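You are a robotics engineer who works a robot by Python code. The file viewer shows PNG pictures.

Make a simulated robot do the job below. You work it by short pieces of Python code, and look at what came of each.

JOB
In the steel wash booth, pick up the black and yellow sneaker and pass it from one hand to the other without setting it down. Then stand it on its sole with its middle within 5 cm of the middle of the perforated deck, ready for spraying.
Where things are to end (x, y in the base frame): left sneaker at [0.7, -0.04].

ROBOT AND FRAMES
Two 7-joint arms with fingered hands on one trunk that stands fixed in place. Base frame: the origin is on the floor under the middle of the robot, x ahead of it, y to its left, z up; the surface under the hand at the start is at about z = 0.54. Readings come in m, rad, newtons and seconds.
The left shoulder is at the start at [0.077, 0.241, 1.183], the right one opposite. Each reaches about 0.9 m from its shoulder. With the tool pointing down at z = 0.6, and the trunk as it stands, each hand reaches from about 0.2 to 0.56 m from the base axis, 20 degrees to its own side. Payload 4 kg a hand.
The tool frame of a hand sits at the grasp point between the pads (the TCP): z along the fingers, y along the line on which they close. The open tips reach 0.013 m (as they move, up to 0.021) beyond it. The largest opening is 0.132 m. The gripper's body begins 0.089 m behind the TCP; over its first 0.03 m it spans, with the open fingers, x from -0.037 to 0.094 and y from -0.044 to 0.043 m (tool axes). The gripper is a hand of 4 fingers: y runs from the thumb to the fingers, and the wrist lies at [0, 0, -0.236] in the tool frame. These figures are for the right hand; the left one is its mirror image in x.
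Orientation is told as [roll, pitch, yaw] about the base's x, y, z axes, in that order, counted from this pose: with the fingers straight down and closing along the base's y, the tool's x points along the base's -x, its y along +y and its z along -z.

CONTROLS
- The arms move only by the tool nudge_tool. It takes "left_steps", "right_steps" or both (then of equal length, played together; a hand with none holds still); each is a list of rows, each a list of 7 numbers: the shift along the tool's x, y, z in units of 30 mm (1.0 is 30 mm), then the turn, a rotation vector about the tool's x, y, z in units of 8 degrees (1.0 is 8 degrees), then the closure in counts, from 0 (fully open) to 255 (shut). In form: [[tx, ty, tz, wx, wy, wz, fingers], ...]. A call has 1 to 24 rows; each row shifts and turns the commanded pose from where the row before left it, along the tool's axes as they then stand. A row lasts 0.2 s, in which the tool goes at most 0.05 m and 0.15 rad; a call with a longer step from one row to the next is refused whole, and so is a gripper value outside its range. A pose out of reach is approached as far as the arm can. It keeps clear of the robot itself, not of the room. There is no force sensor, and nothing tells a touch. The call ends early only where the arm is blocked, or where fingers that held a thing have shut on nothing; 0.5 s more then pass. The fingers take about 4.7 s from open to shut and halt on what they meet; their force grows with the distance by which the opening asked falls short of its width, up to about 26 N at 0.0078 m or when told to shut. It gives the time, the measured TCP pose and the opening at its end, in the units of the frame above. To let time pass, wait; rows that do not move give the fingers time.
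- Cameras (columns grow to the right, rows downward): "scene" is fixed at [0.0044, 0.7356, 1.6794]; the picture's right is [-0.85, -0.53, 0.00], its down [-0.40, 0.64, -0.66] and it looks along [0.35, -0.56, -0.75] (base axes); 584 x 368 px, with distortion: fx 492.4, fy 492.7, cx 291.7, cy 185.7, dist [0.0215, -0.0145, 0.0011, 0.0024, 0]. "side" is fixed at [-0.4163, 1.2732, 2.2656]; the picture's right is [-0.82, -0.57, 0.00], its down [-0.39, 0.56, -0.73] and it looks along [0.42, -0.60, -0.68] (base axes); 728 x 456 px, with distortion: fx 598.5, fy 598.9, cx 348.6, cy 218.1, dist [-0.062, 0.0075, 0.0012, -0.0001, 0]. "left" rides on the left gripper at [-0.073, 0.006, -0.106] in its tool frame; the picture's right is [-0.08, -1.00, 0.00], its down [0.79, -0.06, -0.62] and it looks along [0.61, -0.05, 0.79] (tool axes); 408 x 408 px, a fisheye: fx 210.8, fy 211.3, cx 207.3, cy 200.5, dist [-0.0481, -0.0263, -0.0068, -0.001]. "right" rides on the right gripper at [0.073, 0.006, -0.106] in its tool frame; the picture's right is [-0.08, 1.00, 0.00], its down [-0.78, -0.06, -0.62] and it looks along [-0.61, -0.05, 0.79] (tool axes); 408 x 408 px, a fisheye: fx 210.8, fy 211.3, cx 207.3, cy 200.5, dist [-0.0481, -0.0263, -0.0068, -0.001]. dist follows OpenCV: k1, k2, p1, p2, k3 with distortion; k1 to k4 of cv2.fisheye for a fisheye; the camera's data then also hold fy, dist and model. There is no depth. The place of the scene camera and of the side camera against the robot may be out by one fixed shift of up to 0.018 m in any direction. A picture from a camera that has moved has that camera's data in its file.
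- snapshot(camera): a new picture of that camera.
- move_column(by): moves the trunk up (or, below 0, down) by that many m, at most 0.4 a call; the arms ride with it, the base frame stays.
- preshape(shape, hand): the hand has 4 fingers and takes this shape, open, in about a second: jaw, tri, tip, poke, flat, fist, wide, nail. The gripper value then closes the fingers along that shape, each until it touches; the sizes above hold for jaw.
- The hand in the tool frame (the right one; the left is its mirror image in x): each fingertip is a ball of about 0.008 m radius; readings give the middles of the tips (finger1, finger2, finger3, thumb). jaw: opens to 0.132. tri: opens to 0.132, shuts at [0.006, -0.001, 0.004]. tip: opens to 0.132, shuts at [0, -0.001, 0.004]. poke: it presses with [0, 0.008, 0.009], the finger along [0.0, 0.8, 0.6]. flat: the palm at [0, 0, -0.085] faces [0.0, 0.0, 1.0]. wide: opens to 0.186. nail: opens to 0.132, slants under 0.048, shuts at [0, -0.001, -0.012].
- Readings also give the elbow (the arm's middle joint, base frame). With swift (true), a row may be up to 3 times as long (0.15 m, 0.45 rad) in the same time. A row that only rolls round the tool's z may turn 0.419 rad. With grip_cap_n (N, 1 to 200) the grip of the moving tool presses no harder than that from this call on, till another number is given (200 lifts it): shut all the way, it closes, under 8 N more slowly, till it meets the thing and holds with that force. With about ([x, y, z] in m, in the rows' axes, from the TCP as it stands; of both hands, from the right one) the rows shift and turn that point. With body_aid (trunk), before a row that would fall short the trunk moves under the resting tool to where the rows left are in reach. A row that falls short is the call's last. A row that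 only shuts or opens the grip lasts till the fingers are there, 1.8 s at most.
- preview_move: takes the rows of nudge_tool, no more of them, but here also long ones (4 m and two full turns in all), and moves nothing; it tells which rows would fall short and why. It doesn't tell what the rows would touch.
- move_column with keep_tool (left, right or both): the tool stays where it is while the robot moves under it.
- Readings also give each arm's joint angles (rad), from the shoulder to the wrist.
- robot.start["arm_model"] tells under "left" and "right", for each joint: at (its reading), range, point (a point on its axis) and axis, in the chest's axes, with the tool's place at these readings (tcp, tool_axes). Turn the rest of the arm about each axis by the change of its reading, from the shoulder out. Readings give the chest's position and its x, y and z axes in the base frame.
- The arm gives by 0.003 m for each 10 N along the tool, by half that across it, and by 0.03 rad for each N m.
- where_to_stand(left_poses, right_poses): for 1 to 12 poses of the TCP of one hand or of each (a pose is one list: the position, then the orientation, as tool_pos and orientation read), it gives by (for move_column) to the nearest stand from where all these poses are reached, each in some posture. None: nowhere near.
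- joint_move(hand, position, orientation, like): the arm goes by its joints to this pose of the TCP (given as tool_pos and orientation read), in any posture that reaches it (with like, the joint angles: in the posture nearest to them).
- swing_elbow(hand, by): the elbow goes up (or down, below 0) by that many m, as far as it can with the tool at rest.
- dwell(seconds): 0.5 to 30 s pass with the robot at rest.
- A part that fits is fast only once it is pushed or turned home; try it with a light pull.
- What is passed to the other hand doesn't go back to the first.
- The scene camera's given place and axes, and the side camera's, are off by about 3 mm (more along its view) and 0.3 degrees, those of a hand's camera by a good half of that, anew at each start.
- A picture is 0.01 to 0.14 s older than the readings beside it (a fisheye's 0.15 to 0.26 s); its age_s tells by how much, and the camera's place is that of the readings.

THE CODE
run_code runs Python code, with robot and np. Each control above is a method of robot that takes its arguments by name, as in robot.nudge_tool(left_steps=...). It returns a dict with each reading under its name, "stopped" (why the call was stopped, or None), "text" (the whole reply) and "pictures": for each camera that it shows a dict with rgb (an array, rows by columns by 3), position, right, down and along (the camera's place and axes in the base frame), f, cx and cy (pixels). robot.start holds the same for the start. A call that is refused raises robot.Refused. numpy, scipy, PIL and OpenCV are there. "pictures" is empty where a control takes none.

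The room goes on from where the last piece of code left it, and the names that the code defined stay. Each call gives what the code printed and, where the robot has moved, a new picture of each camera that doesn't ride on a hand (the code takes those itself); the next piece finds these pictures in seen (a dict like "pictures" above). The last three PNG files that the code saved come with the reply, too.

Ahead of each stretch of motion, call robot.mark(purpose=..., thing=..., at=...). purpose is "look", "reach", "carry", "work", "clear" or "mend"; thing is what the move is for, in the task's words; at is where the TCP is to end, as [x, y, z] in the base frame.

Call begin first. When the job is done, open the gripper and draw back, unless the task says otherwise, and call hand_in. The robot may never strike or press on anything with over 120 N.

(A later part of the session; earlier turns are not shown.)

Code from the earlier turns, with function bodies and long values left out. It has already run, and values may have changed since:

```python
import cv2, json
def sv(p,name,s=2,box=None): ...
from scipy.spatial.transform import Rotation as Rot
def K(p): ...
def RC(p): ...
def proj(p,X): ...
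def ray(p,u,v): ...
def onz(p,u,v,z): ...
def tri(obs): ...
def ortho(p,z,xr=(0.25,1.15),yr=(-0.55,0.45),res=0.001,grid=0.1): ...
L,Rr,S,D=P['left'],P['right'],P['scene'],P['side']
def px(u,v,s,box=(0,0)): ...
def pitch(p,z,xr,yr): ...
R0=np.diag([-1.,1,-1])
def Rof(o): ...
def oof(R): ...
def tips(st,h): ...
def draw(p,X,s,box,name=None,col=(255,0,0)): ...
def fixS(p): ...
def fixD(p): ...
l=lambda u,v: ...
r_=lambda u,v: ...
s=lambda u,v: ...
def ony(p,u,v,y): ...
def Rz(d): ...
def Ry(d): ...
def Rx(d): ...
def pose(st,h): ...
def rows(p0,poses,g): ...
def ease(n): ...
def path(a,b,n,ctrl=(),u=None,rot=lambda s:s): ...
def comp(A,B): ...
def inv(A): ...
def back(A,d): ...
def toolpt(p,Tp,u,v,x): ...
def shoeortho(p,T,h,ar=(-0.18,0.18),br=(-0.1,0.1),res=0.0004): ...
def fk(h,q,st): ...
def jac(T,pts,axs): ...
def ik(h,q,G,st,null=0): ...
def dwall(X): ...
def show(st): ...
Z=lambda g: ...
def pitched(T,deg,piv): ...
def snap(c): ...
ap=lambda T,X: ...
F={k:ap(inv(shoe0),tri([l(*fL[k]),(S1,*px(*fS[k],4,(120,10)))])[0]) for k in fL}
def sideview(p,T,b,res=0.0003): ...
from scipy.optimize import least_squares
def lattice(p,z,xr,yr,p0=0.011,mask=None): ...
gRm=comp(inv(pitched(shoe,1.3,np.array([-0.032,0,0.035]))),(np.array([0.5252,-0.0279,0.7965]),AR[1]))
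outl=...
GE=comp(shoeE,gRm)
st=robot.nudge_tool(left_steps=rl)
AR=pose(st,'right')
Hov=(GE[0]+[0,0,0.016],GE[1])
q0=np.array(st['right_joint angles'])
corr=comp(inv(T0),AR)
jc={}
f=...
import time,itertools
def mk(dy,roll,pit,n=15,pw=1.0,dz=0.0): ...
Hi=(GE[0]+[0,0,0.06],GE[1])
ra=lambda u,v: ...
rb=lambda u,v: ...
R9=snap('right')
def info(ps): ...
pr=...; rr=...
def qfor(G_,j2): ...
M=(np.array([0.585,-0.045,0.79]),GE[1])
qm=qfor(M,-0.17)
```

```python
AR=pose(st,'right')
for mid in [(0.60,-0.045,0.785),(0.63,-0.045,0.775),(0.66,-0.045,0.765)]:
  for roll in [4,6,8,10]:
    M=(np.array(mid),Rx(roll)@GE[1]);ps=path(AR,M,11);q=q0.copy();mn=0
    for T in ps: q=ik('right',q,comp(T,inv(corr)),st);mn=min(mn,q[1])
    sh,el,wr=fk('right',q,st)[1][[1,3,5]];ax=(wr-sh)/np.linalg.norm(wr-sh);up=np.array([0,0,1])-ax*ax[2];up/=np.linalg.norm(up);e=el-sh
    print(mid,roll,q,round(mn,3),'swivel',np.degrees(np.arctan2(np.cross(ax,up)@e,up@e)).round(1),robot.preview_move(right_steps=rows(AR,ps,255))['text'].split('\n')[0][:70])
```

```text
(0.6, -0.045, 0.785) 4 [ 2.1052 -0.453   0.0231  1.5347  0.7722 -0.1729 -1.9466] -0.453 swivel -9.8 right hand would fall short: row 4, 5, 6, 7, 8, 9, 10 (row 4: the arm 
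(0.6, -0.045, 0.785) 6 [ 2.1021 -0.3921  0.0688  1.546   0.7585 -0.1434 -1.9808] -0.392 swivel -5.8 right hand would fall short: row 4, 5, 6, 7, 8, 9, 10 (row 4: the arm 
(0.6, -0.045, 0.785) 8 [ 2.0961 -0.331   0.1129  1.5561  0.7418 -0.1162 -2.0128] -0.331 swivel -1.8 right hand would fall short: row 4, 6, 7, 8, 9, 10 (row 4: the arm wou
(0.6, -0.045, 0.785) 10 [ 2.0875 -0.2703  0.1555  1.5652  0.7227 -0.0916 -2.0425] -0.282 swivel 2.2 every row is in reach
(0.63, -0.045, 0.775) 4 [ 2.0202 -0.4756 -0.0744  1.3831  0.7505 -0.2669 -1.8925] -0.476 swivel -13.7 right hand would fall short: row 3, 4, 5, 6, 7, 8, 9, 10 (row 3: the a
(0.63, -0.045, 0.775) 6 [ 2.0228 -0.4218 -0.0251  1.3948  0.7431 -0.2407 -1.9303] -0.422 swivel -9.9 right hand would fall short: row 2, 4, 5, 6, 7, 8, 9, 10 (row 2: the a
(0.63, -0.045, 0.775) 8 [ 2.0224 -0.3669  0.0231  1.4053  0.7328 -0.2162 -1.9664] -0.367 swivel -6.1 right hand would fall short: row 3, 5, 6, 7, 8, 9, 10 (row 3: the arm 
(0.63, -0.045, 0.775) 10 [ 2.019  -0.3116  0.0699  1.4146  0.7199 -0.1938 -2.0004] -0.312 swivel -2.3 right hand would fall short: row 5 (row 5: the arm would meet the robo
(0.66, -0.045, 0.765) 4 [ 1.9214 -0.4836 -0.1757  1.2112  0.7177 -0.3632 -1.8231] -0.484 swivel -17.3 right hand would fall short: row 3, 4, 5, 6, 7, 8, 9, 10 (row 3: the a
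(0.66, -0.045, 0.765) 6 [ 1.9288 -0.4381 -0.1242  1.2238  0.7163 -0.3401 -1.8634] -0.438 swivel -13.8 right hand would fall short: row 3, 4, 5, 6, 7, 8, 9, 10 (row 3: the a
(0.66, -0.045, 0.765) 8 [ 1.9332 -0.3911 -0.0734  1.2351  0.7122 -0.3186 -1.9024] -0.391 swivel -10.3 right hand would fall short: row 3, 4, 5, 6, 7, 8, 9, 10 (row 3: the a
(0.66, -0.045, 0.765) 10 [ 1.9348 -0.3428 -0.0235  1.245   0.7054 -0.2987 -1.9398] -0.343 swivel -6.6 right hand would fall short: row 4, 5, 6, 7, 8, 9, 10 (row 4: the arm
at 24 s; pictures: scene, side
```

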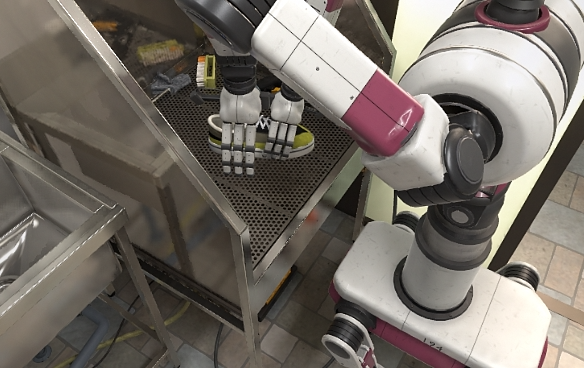

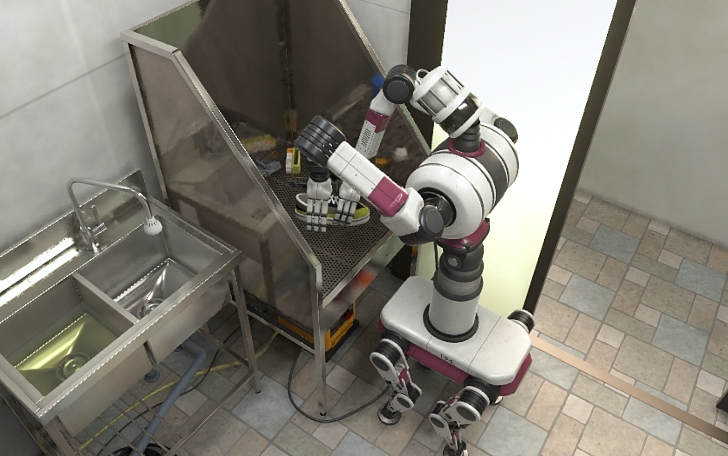

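```python
for mid,roll,pit in [((0.61,-0.065,0.785),10,0),((0.62,-0.07,0.785),10,0),((0.63,-0.075,0.78),10,0),((0.62,-0.06,0.785),12,0),((0.63,-0.065,0.78),12,0),((0.64,-0.07,0.78),12,0),((0.61,-0.065,0.785),12,4)]:
    M=(np.array(mid),Rx(roll)@Ry(pit)@GE[1]);ps=path(AR,M,11);q=q0.copy();mn=0
    for T in ps: q=ik('right',q,comp(T,inv(corr)),st);mn=min(mn,q[1])
    sh,el,wr=fk('right',q,st)[1][[1,3,5]];ax=(wr-sh)/np.linalg.norm(wr-sh);up=np.array([0,0,1])-ax*ax[2];up/=np.linalg.norm(up);e=el-sh
    print(mid,roll,pit,q,round(mn,3),'swivel',np.degrees(np.arctan2(np.cross(ax,up)@e,up@e)).round(1),robot.preview_move(right_steps=rows(AR,ps,255))['text'].split('\n')[0][:70],info(ps))
    for nl in [-1.5,-2,-2.5]:
        q1=ik('right',q,comp(M,inv(corr)),st,nl);e1=fk('right',q1,st)[1][3];q2=ik('right',q1,GE,st);print('     ',q1,e1,'dz',(e1[2]-el[2]).round(3),'end j2',q2[1].round(3),fk('right',q2,st)[1][3])
```

```text
(0.61, -0.065, 0.785) 10 0 [ 2.077  -0.2254  0.1396  1.5488  0.698  -0.1106 -2.0636] -0.28 swivel 2.5 every row is in reach tcp y -0.065..-0.029 roll 0.4..10.4 pitch -18.2..-17.2 minz 0.750 dspout 0.080
      [ 2.0593 -0.1345  0.2384  1.5488 -0.4021 -0.0938 -1.054 ] [ 0.4024 -0.1886  1.2836] dz -0.003 end j2 -0.307 [ 0.4036 -0.1354  1.1586]
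      [ 2.0494 -0.0971  0.2797  1.5488 -0.7713 -0.1171 -0.7227] [ 0.4047 -0.2001  1.2812] dz -0.005 end j2 -0.217 [ 0.4101 -0.1597  1.1538]
      [ 2.0266 -0.0282  0.358   1.5489 -1.1453 -0.1817 -0.4199] [ 0.4085 -0.2214  1.2751] dz -0.012 end j2 -0.129 [ 0.4141 -0.184   1.1439]
(0.62, -0.07, 0.785) 10 0 [ 2.0649 -0.2265  0.116   1.5108  0.6931 -0.144  -2.0582] -0.28 swivel 1.4 every row is in reach tcp y -0.070..-0.029 roll 0.4..10.4 pitch -18.2..-17.2 minz 0.750 dspout 0.079
      [ 2.043  -0.1094  0.2483  1.5108 -0.4175 -0.124  -1.0674] [ 0.405  -0.1968  1.2787] dz -0.004 end j2 -0.304 [ 0.4038 -0.136   1.1585]
      [ 2.0293 -0.061   0.3044  1.5108 -0.7905 -0.1552 -0.7451] [ 0.4077 -0.2117  1.2752] dz -0.007 end j2 -0.213 [ 0.4103 -0.1607  1.1535]
      [ 1.9975  0.0245  0.4078  1.5109 -1.1651 -0.2374 -0.4628] [ 0.4114 -0.2381  1.2661] dz -0.017 end j2 -0.122 [ 0.4143 -0.1857  1.143 ]
(0.63, -0.075, 0.78) 10 0 [ 2.0381 -0.2255  0.0928  1.4628  0.6868 -0.1722 -2.0541] -0.28 swivel 0.5 every row is in reach tcp y -0.075..-0.029 roll 0.4..10.4 pitch -18.2..-17.2 minz 0.745 dspout 0.079
      [ 2.0134 -0.0872  0.257   1.4628 -0.4329 -0.1505 -1.0819] [ 0.4085 -0.2042  1.2693] dz -0.005 end j2 -0.302 [ 0.404  -0.1367  1.1584]
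      [ 1.9961 -0.0297  0.3275  1.4629 -0.809  -0.1886 -0.7689] [ 0.4112 -0.2218  1.2646] dz -0.009 end j2 -0.209 [ 0.4106 -0.1617  1.1532]
      [ 1.9563  0.0673  0.4534  1.4629 -1.1828 -0.2842 -0.506 ] [ 0.4143 -0.2515  1.2528] dz -0.021 end j2 -0.115 [ 0.4145 -0.1877  1.1419]
(0.62, -0.06, 0.785) 12 0 [ 2.0556 -0.1997  0.1517  1.5053  0.6878 -0.1343 -2.069 ] -0.28 swivel 4.1 every row is in reach tcp y -0.060..-0.029 roll 0.5..12.5 pitch -18.4..-17.3 minz 0.749 dspout 0.078
      [ 2.0317 -0.0907  0.2763  1.5053 -0.4208 -0.116  -1.0739] [ 0.4067 -0.2024  1.2754] dz -0.005 end j2 -0.303 [ 0.4039 -0.1362  1.1585]
      [ 2.0174 -0.0453  0.3297  1.5054 -0.7931 -0.1456 -0.7499] [ 0.4091 -0.2164  1.2717] dz -0.009 end j2 -0.212 [ 0.4104 -0.1611  1.1534]
      [ 1.9851  0.0359  0.4297  1.5054 -1.168  -0.2245 -0.4643] [ 0.4124 -0.2414  1.2622] dz -0.018 end j2 -0.12 [ 0.4144 -0.1864  1.1426]
(0.63, -0.065, 0.78) 12 0 [ 2.0297 -0.1998  0.1288  1.4573  0.6822 -0.1634 -2.0653] -0.28 swivel 3.2 every row is in reach tcp y -0.065..-0.029 roll 0.5..12.5 pitch -18.4..-17.3 minz 0.744 dspout 0.077
      [ 2.0019 -0.0687  0.2861  1.4573 -0.436  -0.1433 -1.0891] [ 0.4099 -0.2096  1.2659] dz -0.006 end j2 -0.301 [ 0.4041 -0.1369  1.1584]
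      [ 1.9837 -0.014   0.3545  1.4574 -0.8117 -0.18   -0.7746] [ 0.4123 -0.2264  1.2608] dz -0.011 end j2 -0.208 [ 0.4106 -0.1622  1.153 ]
      [ 1.9425  0.0793  0.4781  1.4574 -1.186  -0.2731 -0.5092] [ 0.415  -0.255   1.2485] dz -0.024 end j2 -0.112 [ 0.4146 -0.1885  1.1414]
(0.64, -0.07, 0.78) 12 0 [ 2.0161 -0.2013  0.1053  1.416   0.6772 -0.198  -2.0575] -0.279 swivel 2.0 every row is in reach tcp y -0.070..-0.029 roll 0.5..12.5 pitch -18.4..-17.3 minz 0.744 dspout 0.077
      [ 1.9837 -0.0451  0.3009  1.4161 -0.4507 -0.1762 -1.1043] [ 0.412  -0.2173  1.2602] dz -0.007 end j2 -0.298 [ 0.4043 -0.1377  1.1583]
      [ 1.9605  0.0198  0.3865  1.4161 -0.8293 -0.221  -0.8013] [ 0.4143 -0.2371  1.2535] dz -0.014 end j2 -0.203 [ 0.4109 -0.1635  1.1526]
      [ 1.909   0.1235  0.5347  1.4161 -1.2009 -0.3277 -0.558 ] [ 0.4161 -0.2687  1.2377] dz -0.03 end j2 -0.103 [ 0.4148 -0.1911  1.1399]
(0.61, -0.065, 0.785) 12 4 [ 2.0627 -0.2201  0.1086  1.4915  0.6818 -0.2397 -2.0417] -0.28 swivel 1.1 every row is in reach tcp y -0.065..-0.029 roll 0.5..12.6 pitch -17.7..-13.4 minz 0.747 dspout 0.080
      [ 2.0214 -0.0342  0.3253  1.4915 -0.4469 -0.2128 -1.1008] [ 0.409  -0.2203  1.273 ] dz -0.009 end j2 -0.296 [ 0.4044 -0.1381  1.1583]
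      [ 1.992   0.0412  0.4194  1.4915 -0.8243 -0.2651 -0.8034] [ 0.4118 -0.2435  1.2644] dz -0.018 end j2 -0.2 [ 0.4111 -0.1642  1.1523]
      [ 1.9298  0.1553  0.5764  1.4916 -1.1891 -0.384  -0.5686] [ 0.4139 -0.2785  1.2452] dz -0.037 end j2 -0.097 [ 0.4149 -0.1926  1.139 ]
at 24 s; pictures: scene, side
```

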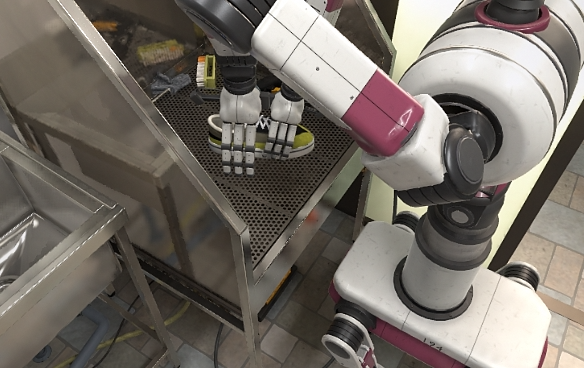

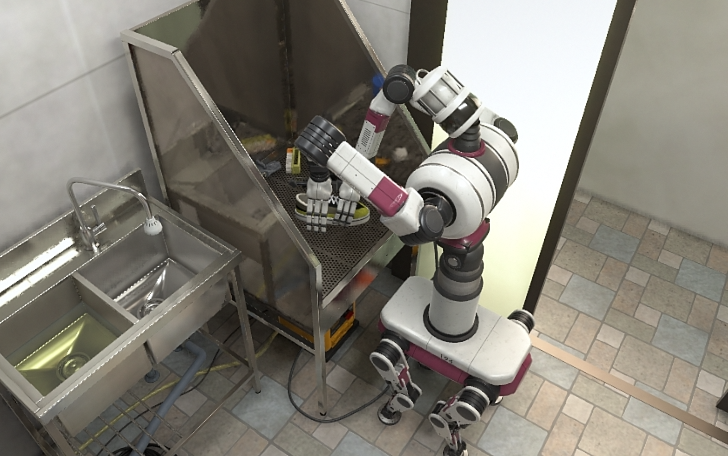

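```python
M=(np.array([0.635,-0.065,0.78]),Rx(12)@GE[1]);rr=rows(AR,path(AR,M,11),255)
assert 'every row is in reach' in robot.preview_move(right_steps=rr)['text']
robot.mark(purpose='carry',thing='black and yellow sneaker',at=GE[0].tolist())
st=robot.nudge_tool(right_steps=rr);show(st)
AR=pose(st,'right')
pr=path(AR,Hov,9,ctrl=[(0.668,-0.045,0.77)],rot=lambda s:s*1.1);rr=rows(AR,pr,255)
print(robot.preview_move(right_steps=rr+rows(Hov,[GE,back(GE,0.05),back(GE,0.12)],255))['text'])
R10=snap('right');S10=snap('scene');sv(np.hstack([R9['rgb'],R10['rgb']]),'b.png',2);sv(S10,'c.png',6,(140,60,320,210))
q=np.array(st['right_joint angles']);el=fk('right',q,st)[1][3]
for nl in [-1.5,-2,-2.5]:
    q1=ik('right',q,fk('right',q,st)[0],st,nl);e1=fk('right',q1,st)[1][3];q2=ik('right',q1,GE,st);print('     ',q1,e1,'dz',(e1[2]-el[2]).round(3),'end j2',q2[1].round(3))
```

```text
stopped None
time 27.1
left_tool_pos [0.4682, 0.1595, 0.9597]
left_orientation [0.0, 0.001, 0.436]
left_width 0.1316
left_fingertips [[-0.0225, 0.0746, 0.0046], [0.0002, 0.0742, 0.0049], [0.023, 0.0744, 0.0051], [-0.0005, -0.0754, 0.0028]]
left_joint angles [2.503, 0.342, 0.541, 2.032, 2.215, 0.775, -0.152]
left_elbow [0.3163, 0.3439, 1.4092]
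right_tool_pos [0.6346, -0.0645, 0.7811]
right_orientation [0.218, -0.299, 0.027]
right_width 0.0958
right_fingertips [[0.0228, 0.0579, 0.0055], [0.0005, 0.0564, 0.0054], [-0.0225, 0.054, 0.0051], [0.0007, -0.0578, 0.0039]]
right_joint angles [2.019, -0.225, 0.093, 1.429, 0.778, -0.199, -2.133]
right_elbow [0.3968, -0.1624, 1.2693]
chest position [0.0574, -0.0004, 1.1854]
every row is in reach
right fingertips at the last pose, as now bent (base frame): [[0.61, 0.01, 0.804], [0.632, 0.01, 0.811], [0.654, 0.01, 0.817], [0.642, -0.104, 0.812]]
      [ 1.9898 -0.072   0.281   1.429  -0.3477 -0.1587 -1.1763] [ 0.4112 -0.2085  1.2619] dz -0.006 end j2 -0.322
      [ 1.9715 -0.0164  0.3524  1.429  -0.7244 -0.1913 -0.8632] [ 0.4136 -0.2255  1.2568] dz -0.011 end j2 -0.23
      [ 1.9335  0.0708  0.4707  1.4291 -1.1014 -0.2731 -0.5901] [ 0.4161 -0.2522  1.2454] dz -0.023 end j2 -0.131
at 27 s; pictures: scene, side, b.png, c.png
```

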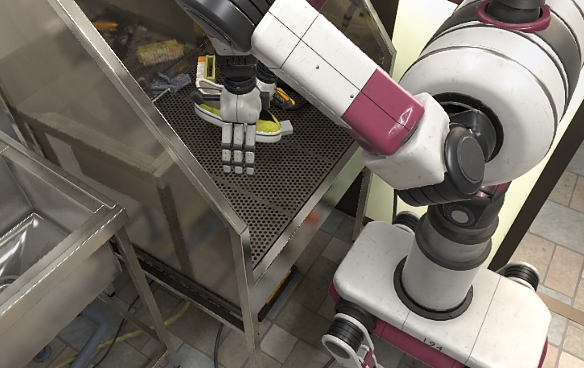

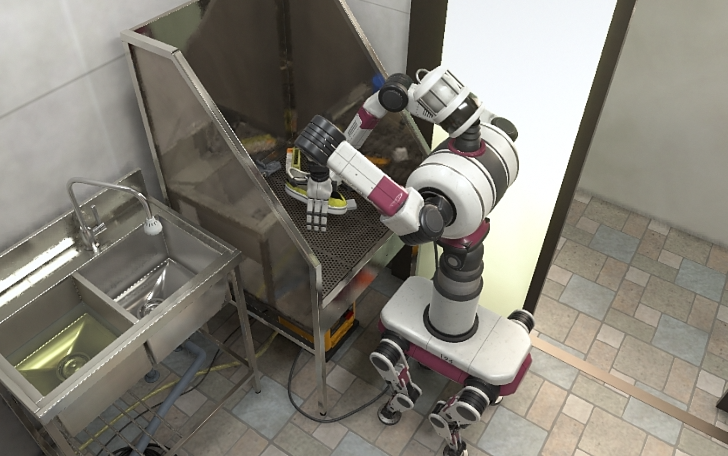

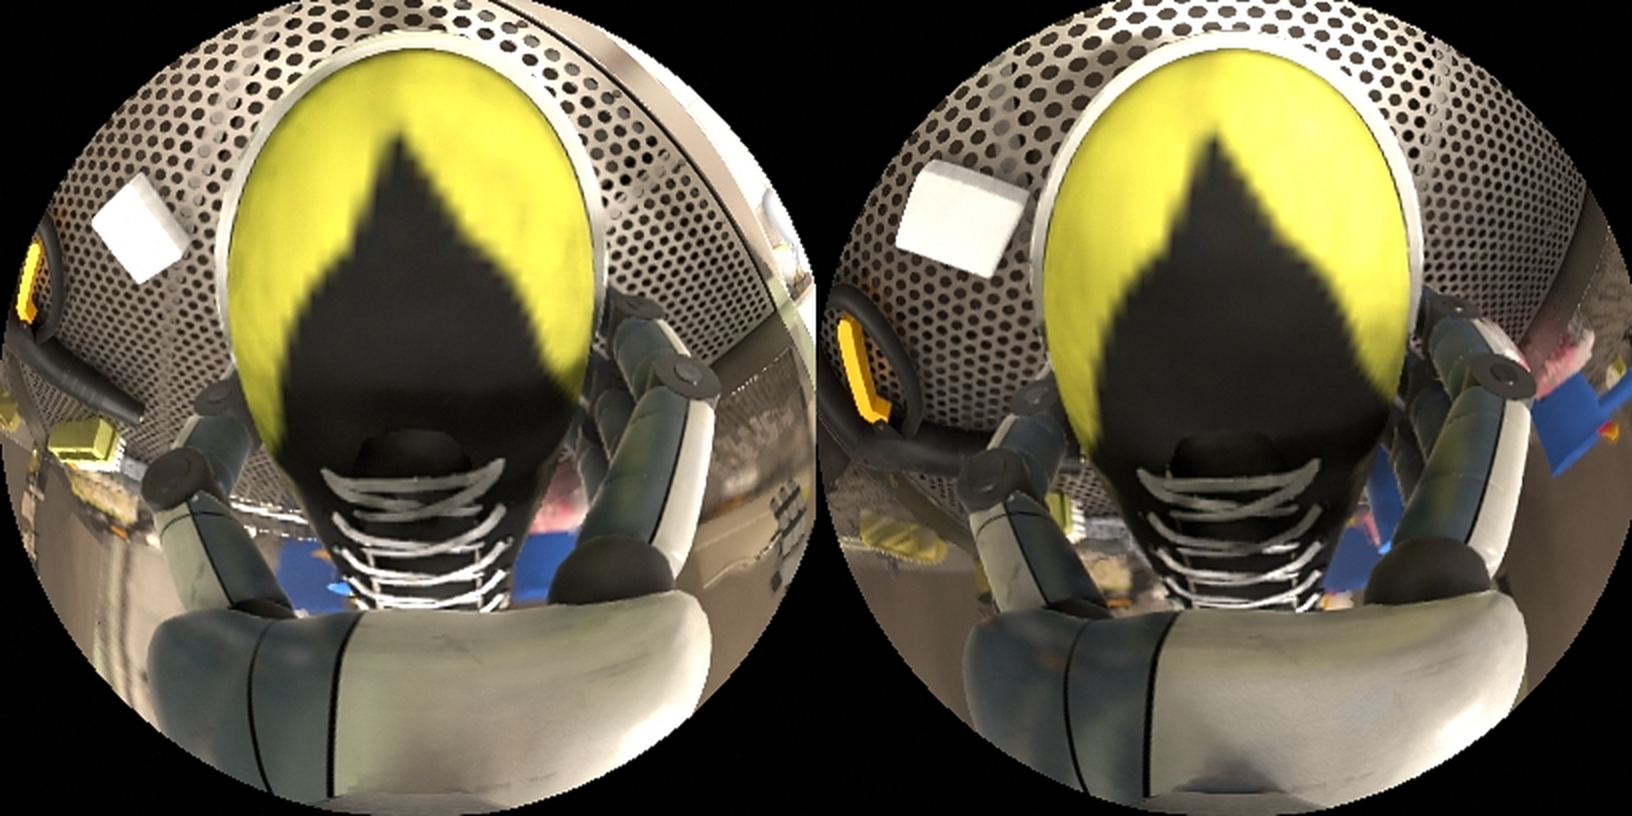

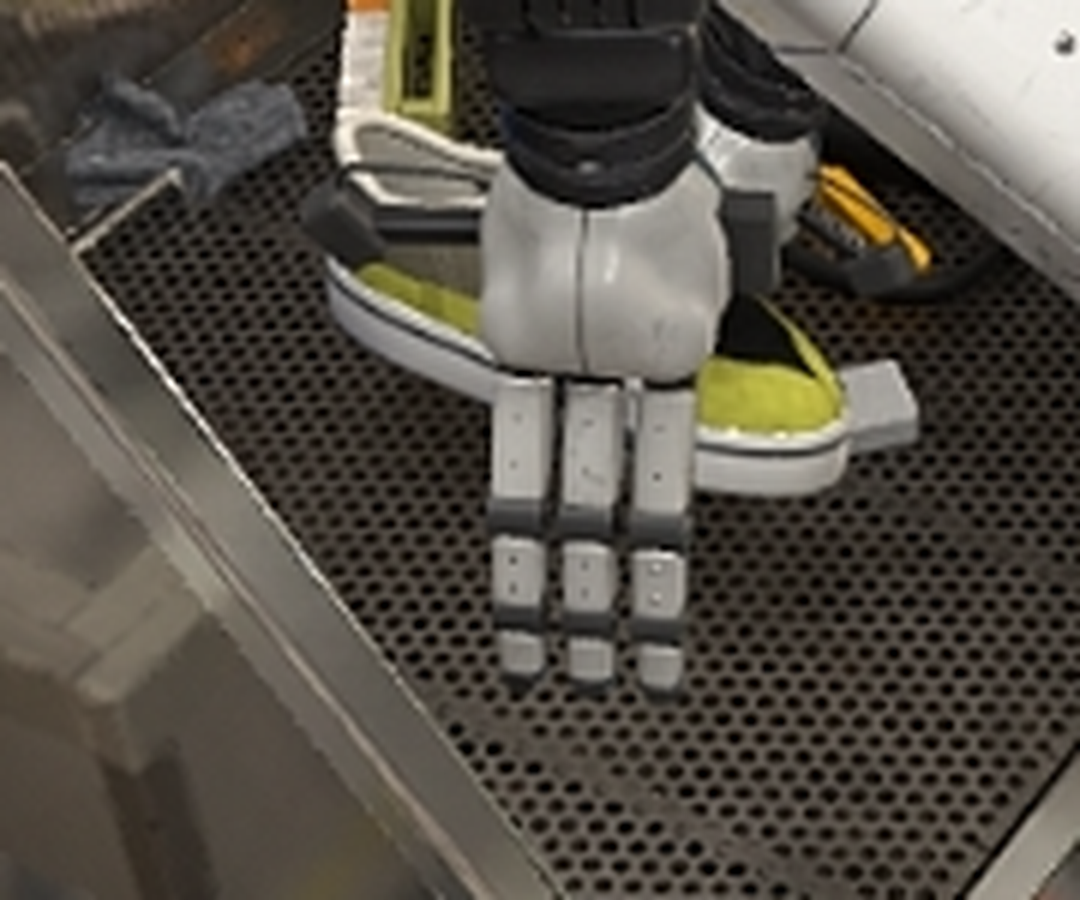

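```python
st=robot.nudge_tool(right_steps=rr);show(st);print(Hov[0],oof(Hov[1]))
AR=pose(st,'right')
print(robot.preview_move(right_steps=rows(AR,path(AR,GE,4)+[back(GE,0.05),back(GE,0.12)],255))['text'])
R11=snap('right');S11=snap('scene');sv(np.hstack([R10['rgb'],R11['rgb']]),'b.png',2);sv(S11,'c.png',6,(140,60,320,210))
```

```text
stopped None
time 30.9
left_tool_pos [0.4682, 0.1595, 0.9597]
left_orientation [0.0, 0.001, 0.436]
left_width 0.1316
left_fingertips [[-0.0225, 0.0746, 0.0046], [0.0002, 0.0742, 0.0049], [0.023, 0.0744, 0.0051], [-0.0005, -0.0754, 0.0028]]
left_joint angles [2.505, 0.344, 0.541, 2.033, 2.215, 0.777, -0.152]
left_elbow [0.3187, 0.3437, 1.4085]
right_tool_pos [0.6702, -0.0448, 0.7151]
right_orientation [-0.002, -0.285, 0.087]
right_width 0.0958
right_fingertips [[0.0228, 0.0579, 0.0055], [0.0005, 0.0564, 0.0054], [-0.0225, 0.054, 0.0051], [0.0007, -0.0578, 0.0039]]
right_joint angles [1.703, -0.159, 0.394, 0.984, -0.946, -0.499, -0.724]
right_elbow [0.4152, -0.1747, 1.1641]
chest position [0.0573, -0.0006, 1.1862]
[ 0.6706 -0.0436  0.7157] [-0.0011 -0.289   0.0916]
every row is in reach
right fingertips at the last pose, as now bent (base frame): [[0.61, 0.01, 0.804], [0.632, 0.011, 0.811], [0.654, 0.011, 0.818], [0.642, -0.103, 0.812]]
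at 31 s; pictures: scene, side, b.png, c.png
```

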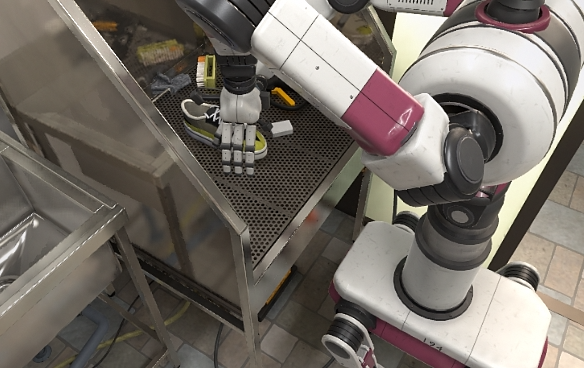

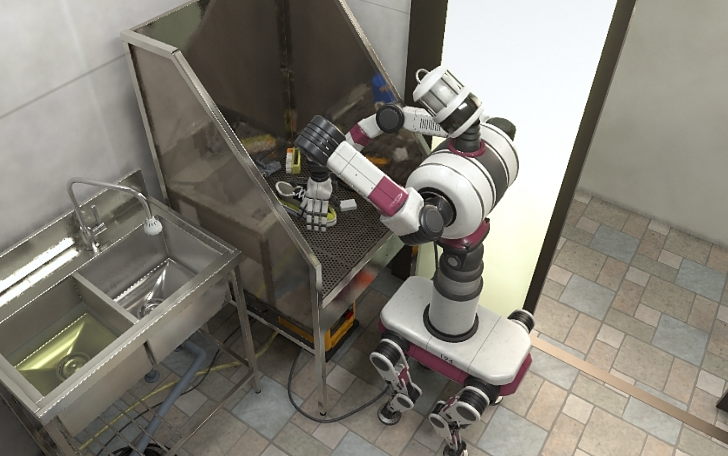

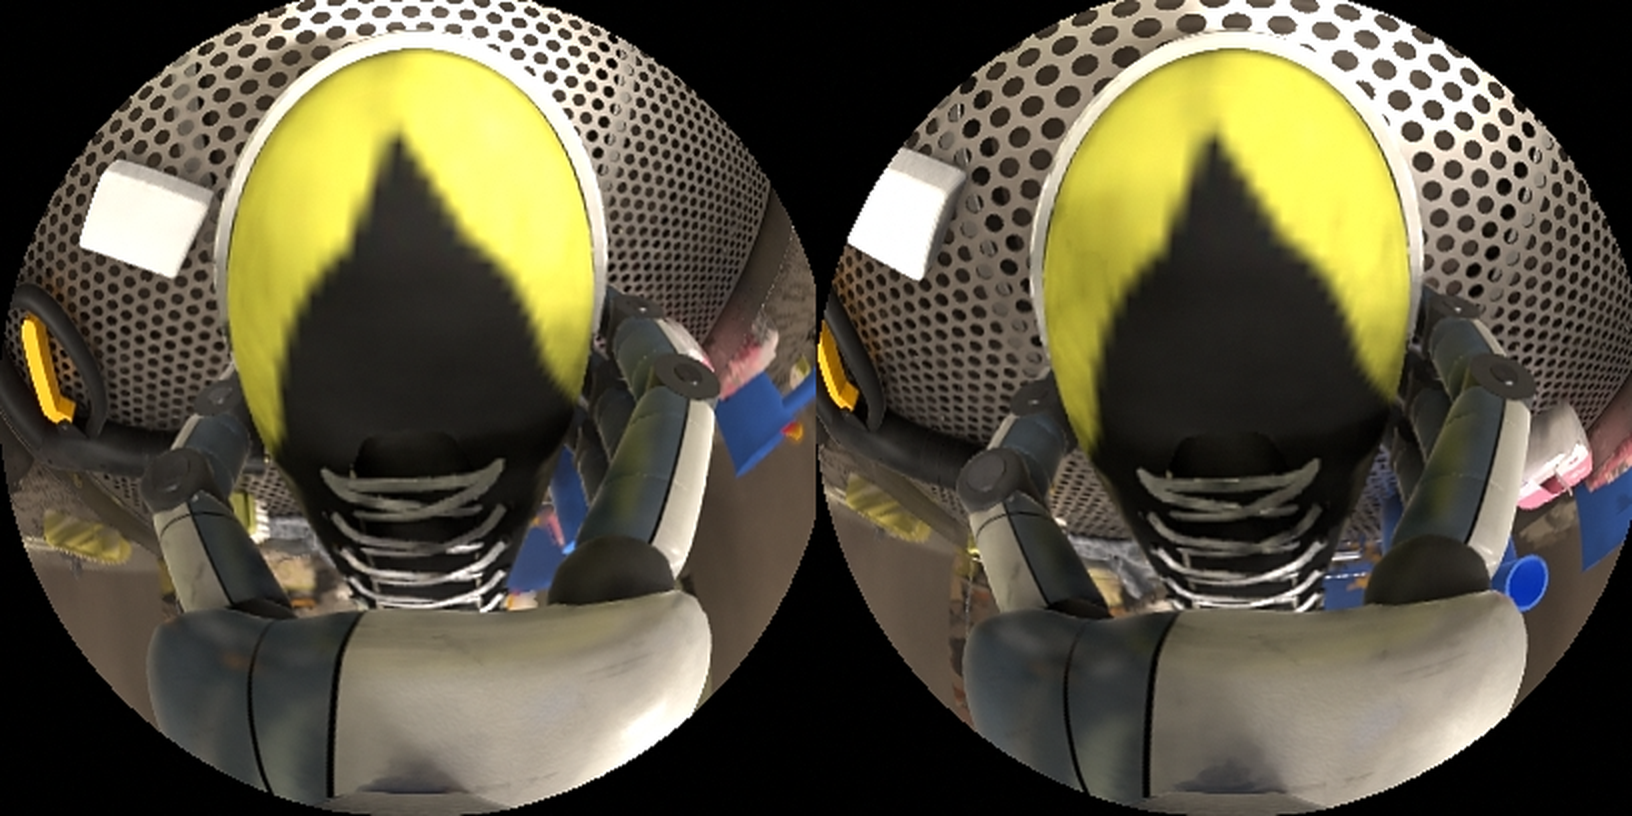

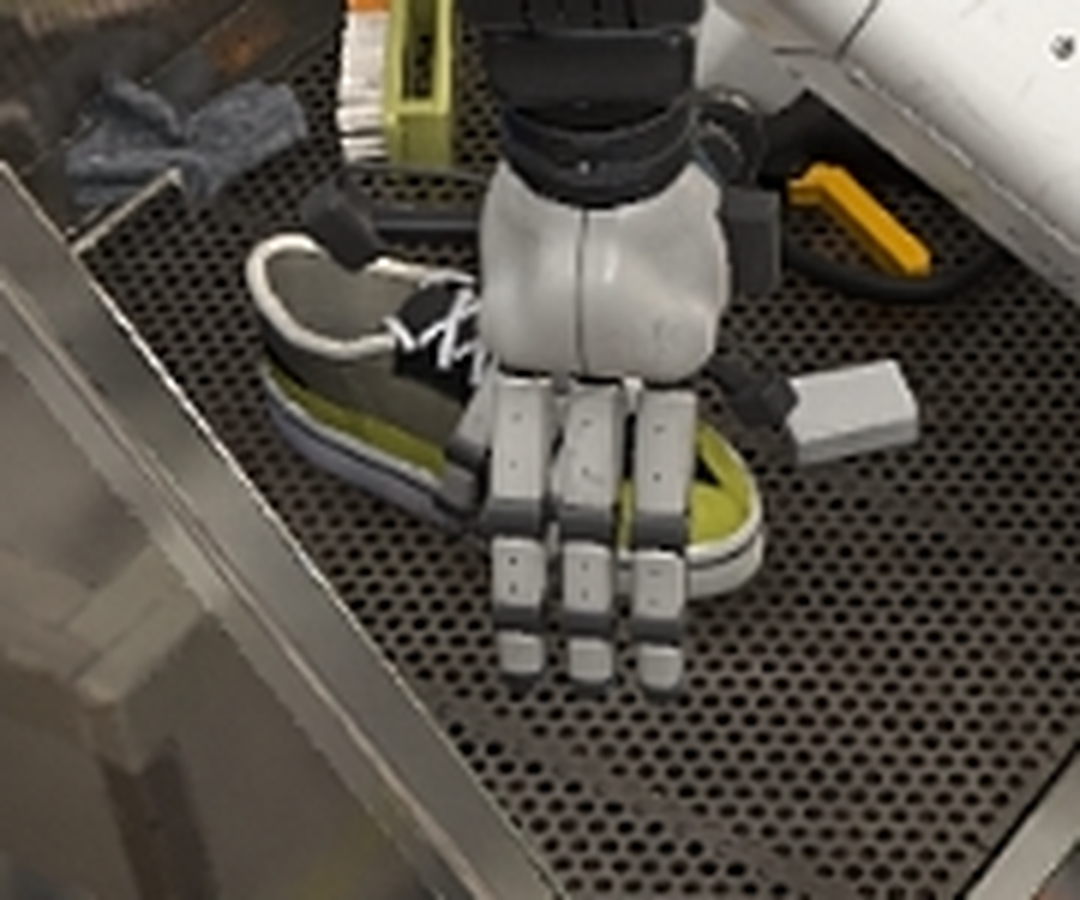

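```python
Dn=(GE[0]+[0,-0.0005,-0.001],GE[1])
st=robot.nudge_tool(right_steps=rows(AR,path(AR,Dn,5),255));show(st);print(Dn[0])
R12=snap('right');S12=snap('scene');sv(np.hstack([R11['rgb'],R12['rgb']]),'b.png',2)
sv(np.hstack([S11['rgb'][85:170,170:280],S12['rgb'][85:170,170:280]]),'c.png',7)
g=lambda p:cv2.cvtColor(p['rgb'],cv2.COLOR_RGB2GRAY)
pt=np.array([[199,68],[163,236],[250,232],[170,274],[253,270],[210,284]],np.float32)
print(cv2.calcOpticalFlowPyrLK(g(R11),g(R12),pt,None)[0]-pt)
pt=np.array([[184,101],[207,114],[258,140]],np.float32)
print(cv2.calcOpticalFlowPyrLK(g(S11),g(S12),pt,pt+np.array([0,4.5],np.float32),winSize=(7,7),maxLevel=0,flags=cv2.OPTFLOW_USE_INITIAL_FLOW)[0]-pt)
X=[[0.12,0,0.11],F['e0'],F['toe']];print(proj(S12,ap(comp(pose(st,'right'),inv(gRm)),X))-proj(S11,ap(comp(AR,inv(gRm)),X)))
```

```text
stopped None
time 32.1
left_tool_pos [0.4682, 0.1594, 0.9597]
left_orientation [0.0, 0.001, 0.436]
left_width 0.1316
left_fingertips [[-0.0225, 0.0746, 0.0046], [0.0002, 0.0742, 0.0049], [0.023, 0.0744, 0.0051], [-0.0005, -0.0754, 0.0028]]
left_joint angles [2.505, 0.344, 0.541, 2.033, 2.215, 0.777, -0.152]
left_elbow [0.3187, 0.3437, 1.4085]
right_tool_pos [0.6697, -0.0428, 0.7013]
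right_orientation [0.005, -0.287, 0.096]
right_width 0.0958
right_fingertips [[0.0228, 0.0579, 0.0055], [0.0005, 0.0564, 0.0054], [-0.0225, 0.054, 0.0051], [0.0007, -0.0578, 0.0039]]
right_joint angles [1.655, -0.162, 0.393, 0.935, -0.948, -0.49, -0.745]
right_elbow [0.4155, -0.1748, 1.1484]
chest position [0.0573, -0.0007, 1.1862]
[ 0.6706 -0.0441  0.6987]
[[-0.0261  0.5788]
 [-0.0887 -0.0574]
 [ 0.166  -0.1038]
 [-0.1524 -0.0906]
 [ 0.6441 -0.6057]
 [ 0.0934 -0.0066]]
[[ 0.5933  4.746 ]
 [ 0.4346  4.5069]
 [-0.3199  4.2332]]
[[0.2425 4.4496]
 [0.4006 4.3056]
 [0.1993 3.9279]]
at 32 s; pictures: scene, side, b.png, c.png
```

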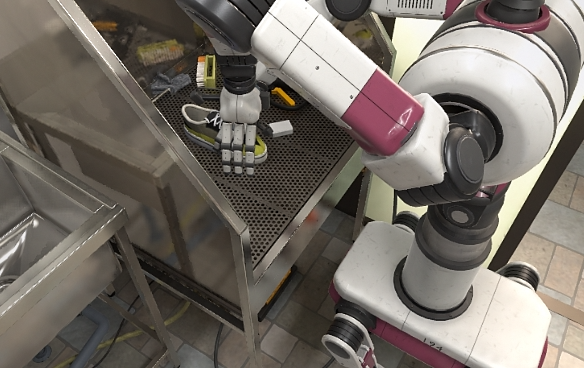

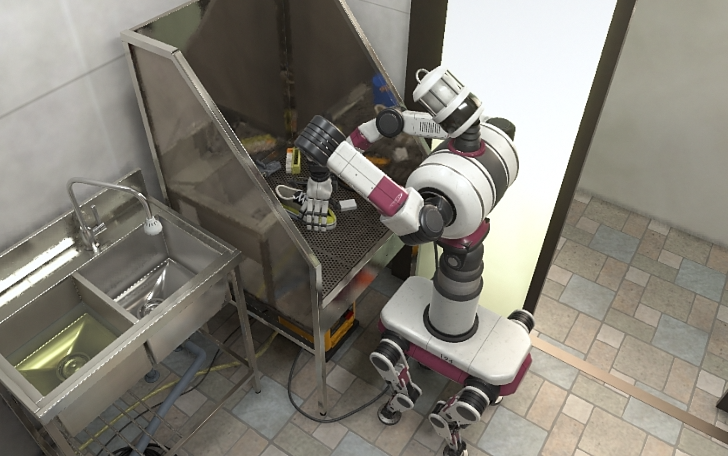

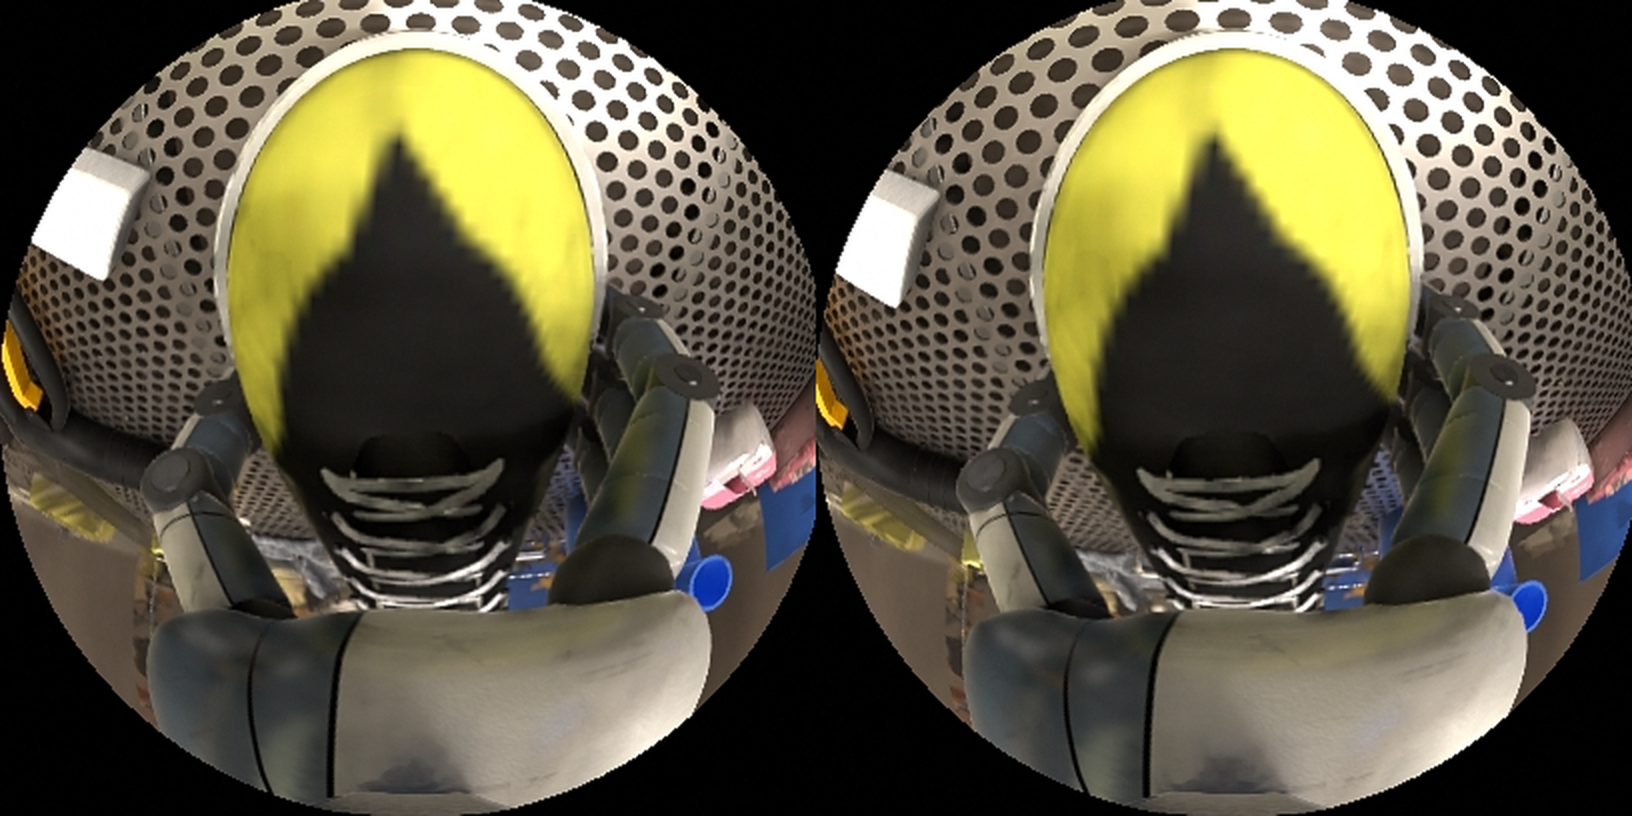

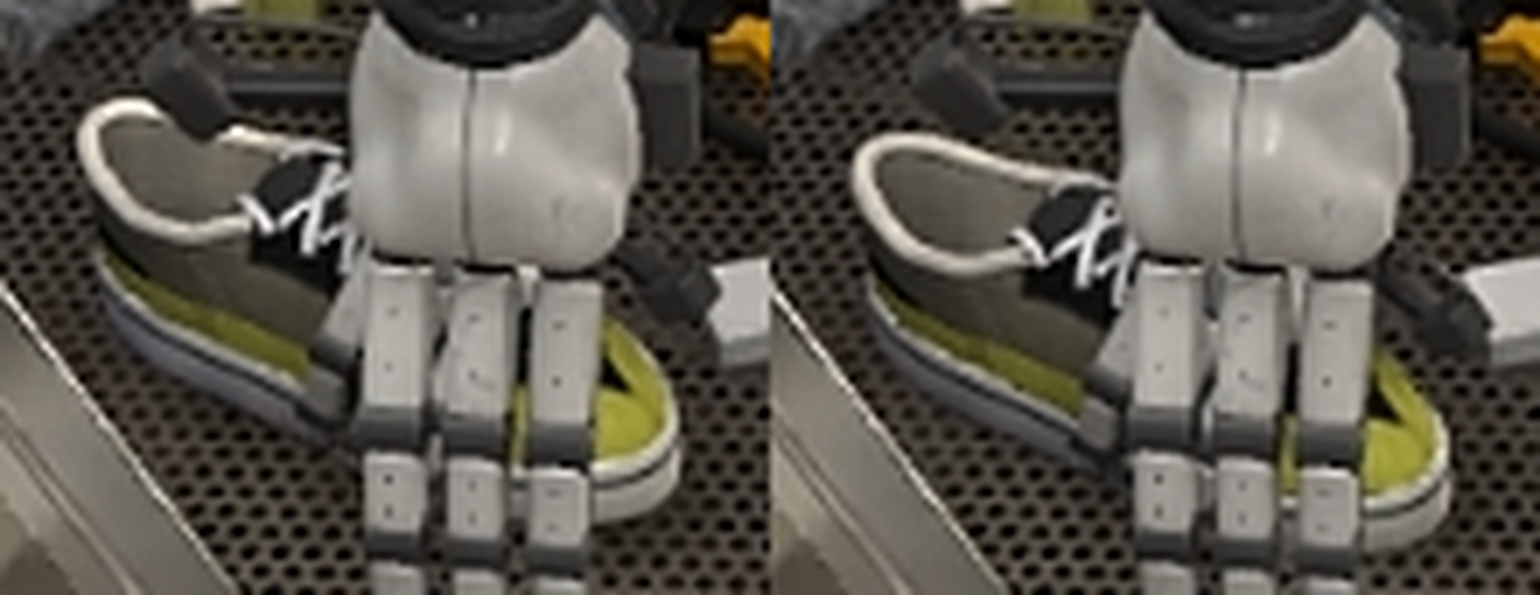

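```python
AR=pose(st,'right');Rend=(np.array([0.59,-0.10,0.89]),Rz(5)@Ry(-8)@R0)
pr=path(AR,Rend,12,ctrl=[back(AR,0.13)[0]]);rr=[Z(0)]+rows(AR,pr,0)
pv=robot.preview_move(right_steps=rr);print(pv['text']);assert 'every row is in reach' in pv['text']
robot.mark(purpose='clear',thing='black and yellow sneaker',at=Rend[0].tolist())
st=robot.nudge_tool(right_steps=[Z(0)]);print(st['right_width'],st['right_tool_pos']);assert st['right_width']>0.125
R13=snap('right');AR=pose(st,'right')
st=robot.nudge_tool(right_steps=rows(AR,path(AR,Rend,12,ctrl=[back(AR,0.13)[0]]),0));show(st)
R14=snap('right');S14=snap('scene');sv(np.hstack([R13['rgb'],R14['rgb']]),'a.png',2);sv(S14,'c.png',6,(140,60,320,210))
ims=[]
for p in [Rr,R14]:
    im=ortho(p,0.674,(0.35,1.1),(-0.42,0.38),res=0.001);ims.append(im)
sv(np.hstack(ims),'b.png',1)
```

```text
every row is in reach
right fingertips at the last pose, as now bent (base frame): [[0.562, -0.043, 0.88], [0.585, -0.043, 0.883], [0.608, -0.043, 0.886], [0.595, -0.156, 0.885]]
0.1318 [0.6695, -0.0428, 0.7009]
stopped None
time 36.8
left_tool_pos [0.4679, 0.1594, 0.9598]
left_orientation [0.0, 0.001, 0.436]
left_width 0.1316
left_fingertips [[-0.0225, 0.0746, 0.0046], [0.0002, 0.0742, 0.0049], [0.023, 0.0744, 0.0051], [-0.0005, -0.0754, 0.0028]]
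left_joint angles [2.505, 0.344, 0.541, 2.033, 2.215, 0.777, -0.152]
left_elbow [0.3174, 0.3401, 1.4088]
right_tool_pos [0.5913, -0.0981, 0.8891]
right_orientation [-0.006, -0.146, 0.088]
right_width 0.1318
right_fingertips [[0.0225, 0.0744, 0.005], [0.0003, 0.074, 0.0053], [-0.0238, 0.0735, 0.0048], [0.0002, -0.0764, 0.0038]]
right_joint angles [2.238, 0.059, 0.489, 1.6, -0.86, -0.627, -0.742]
right_elbow [0.383, -0.2481, 1.3441]
chest position [0.057, -0.0006, 1.1861]
at 37 s; pictures: scene, side, a.png, c.png, b.png
```

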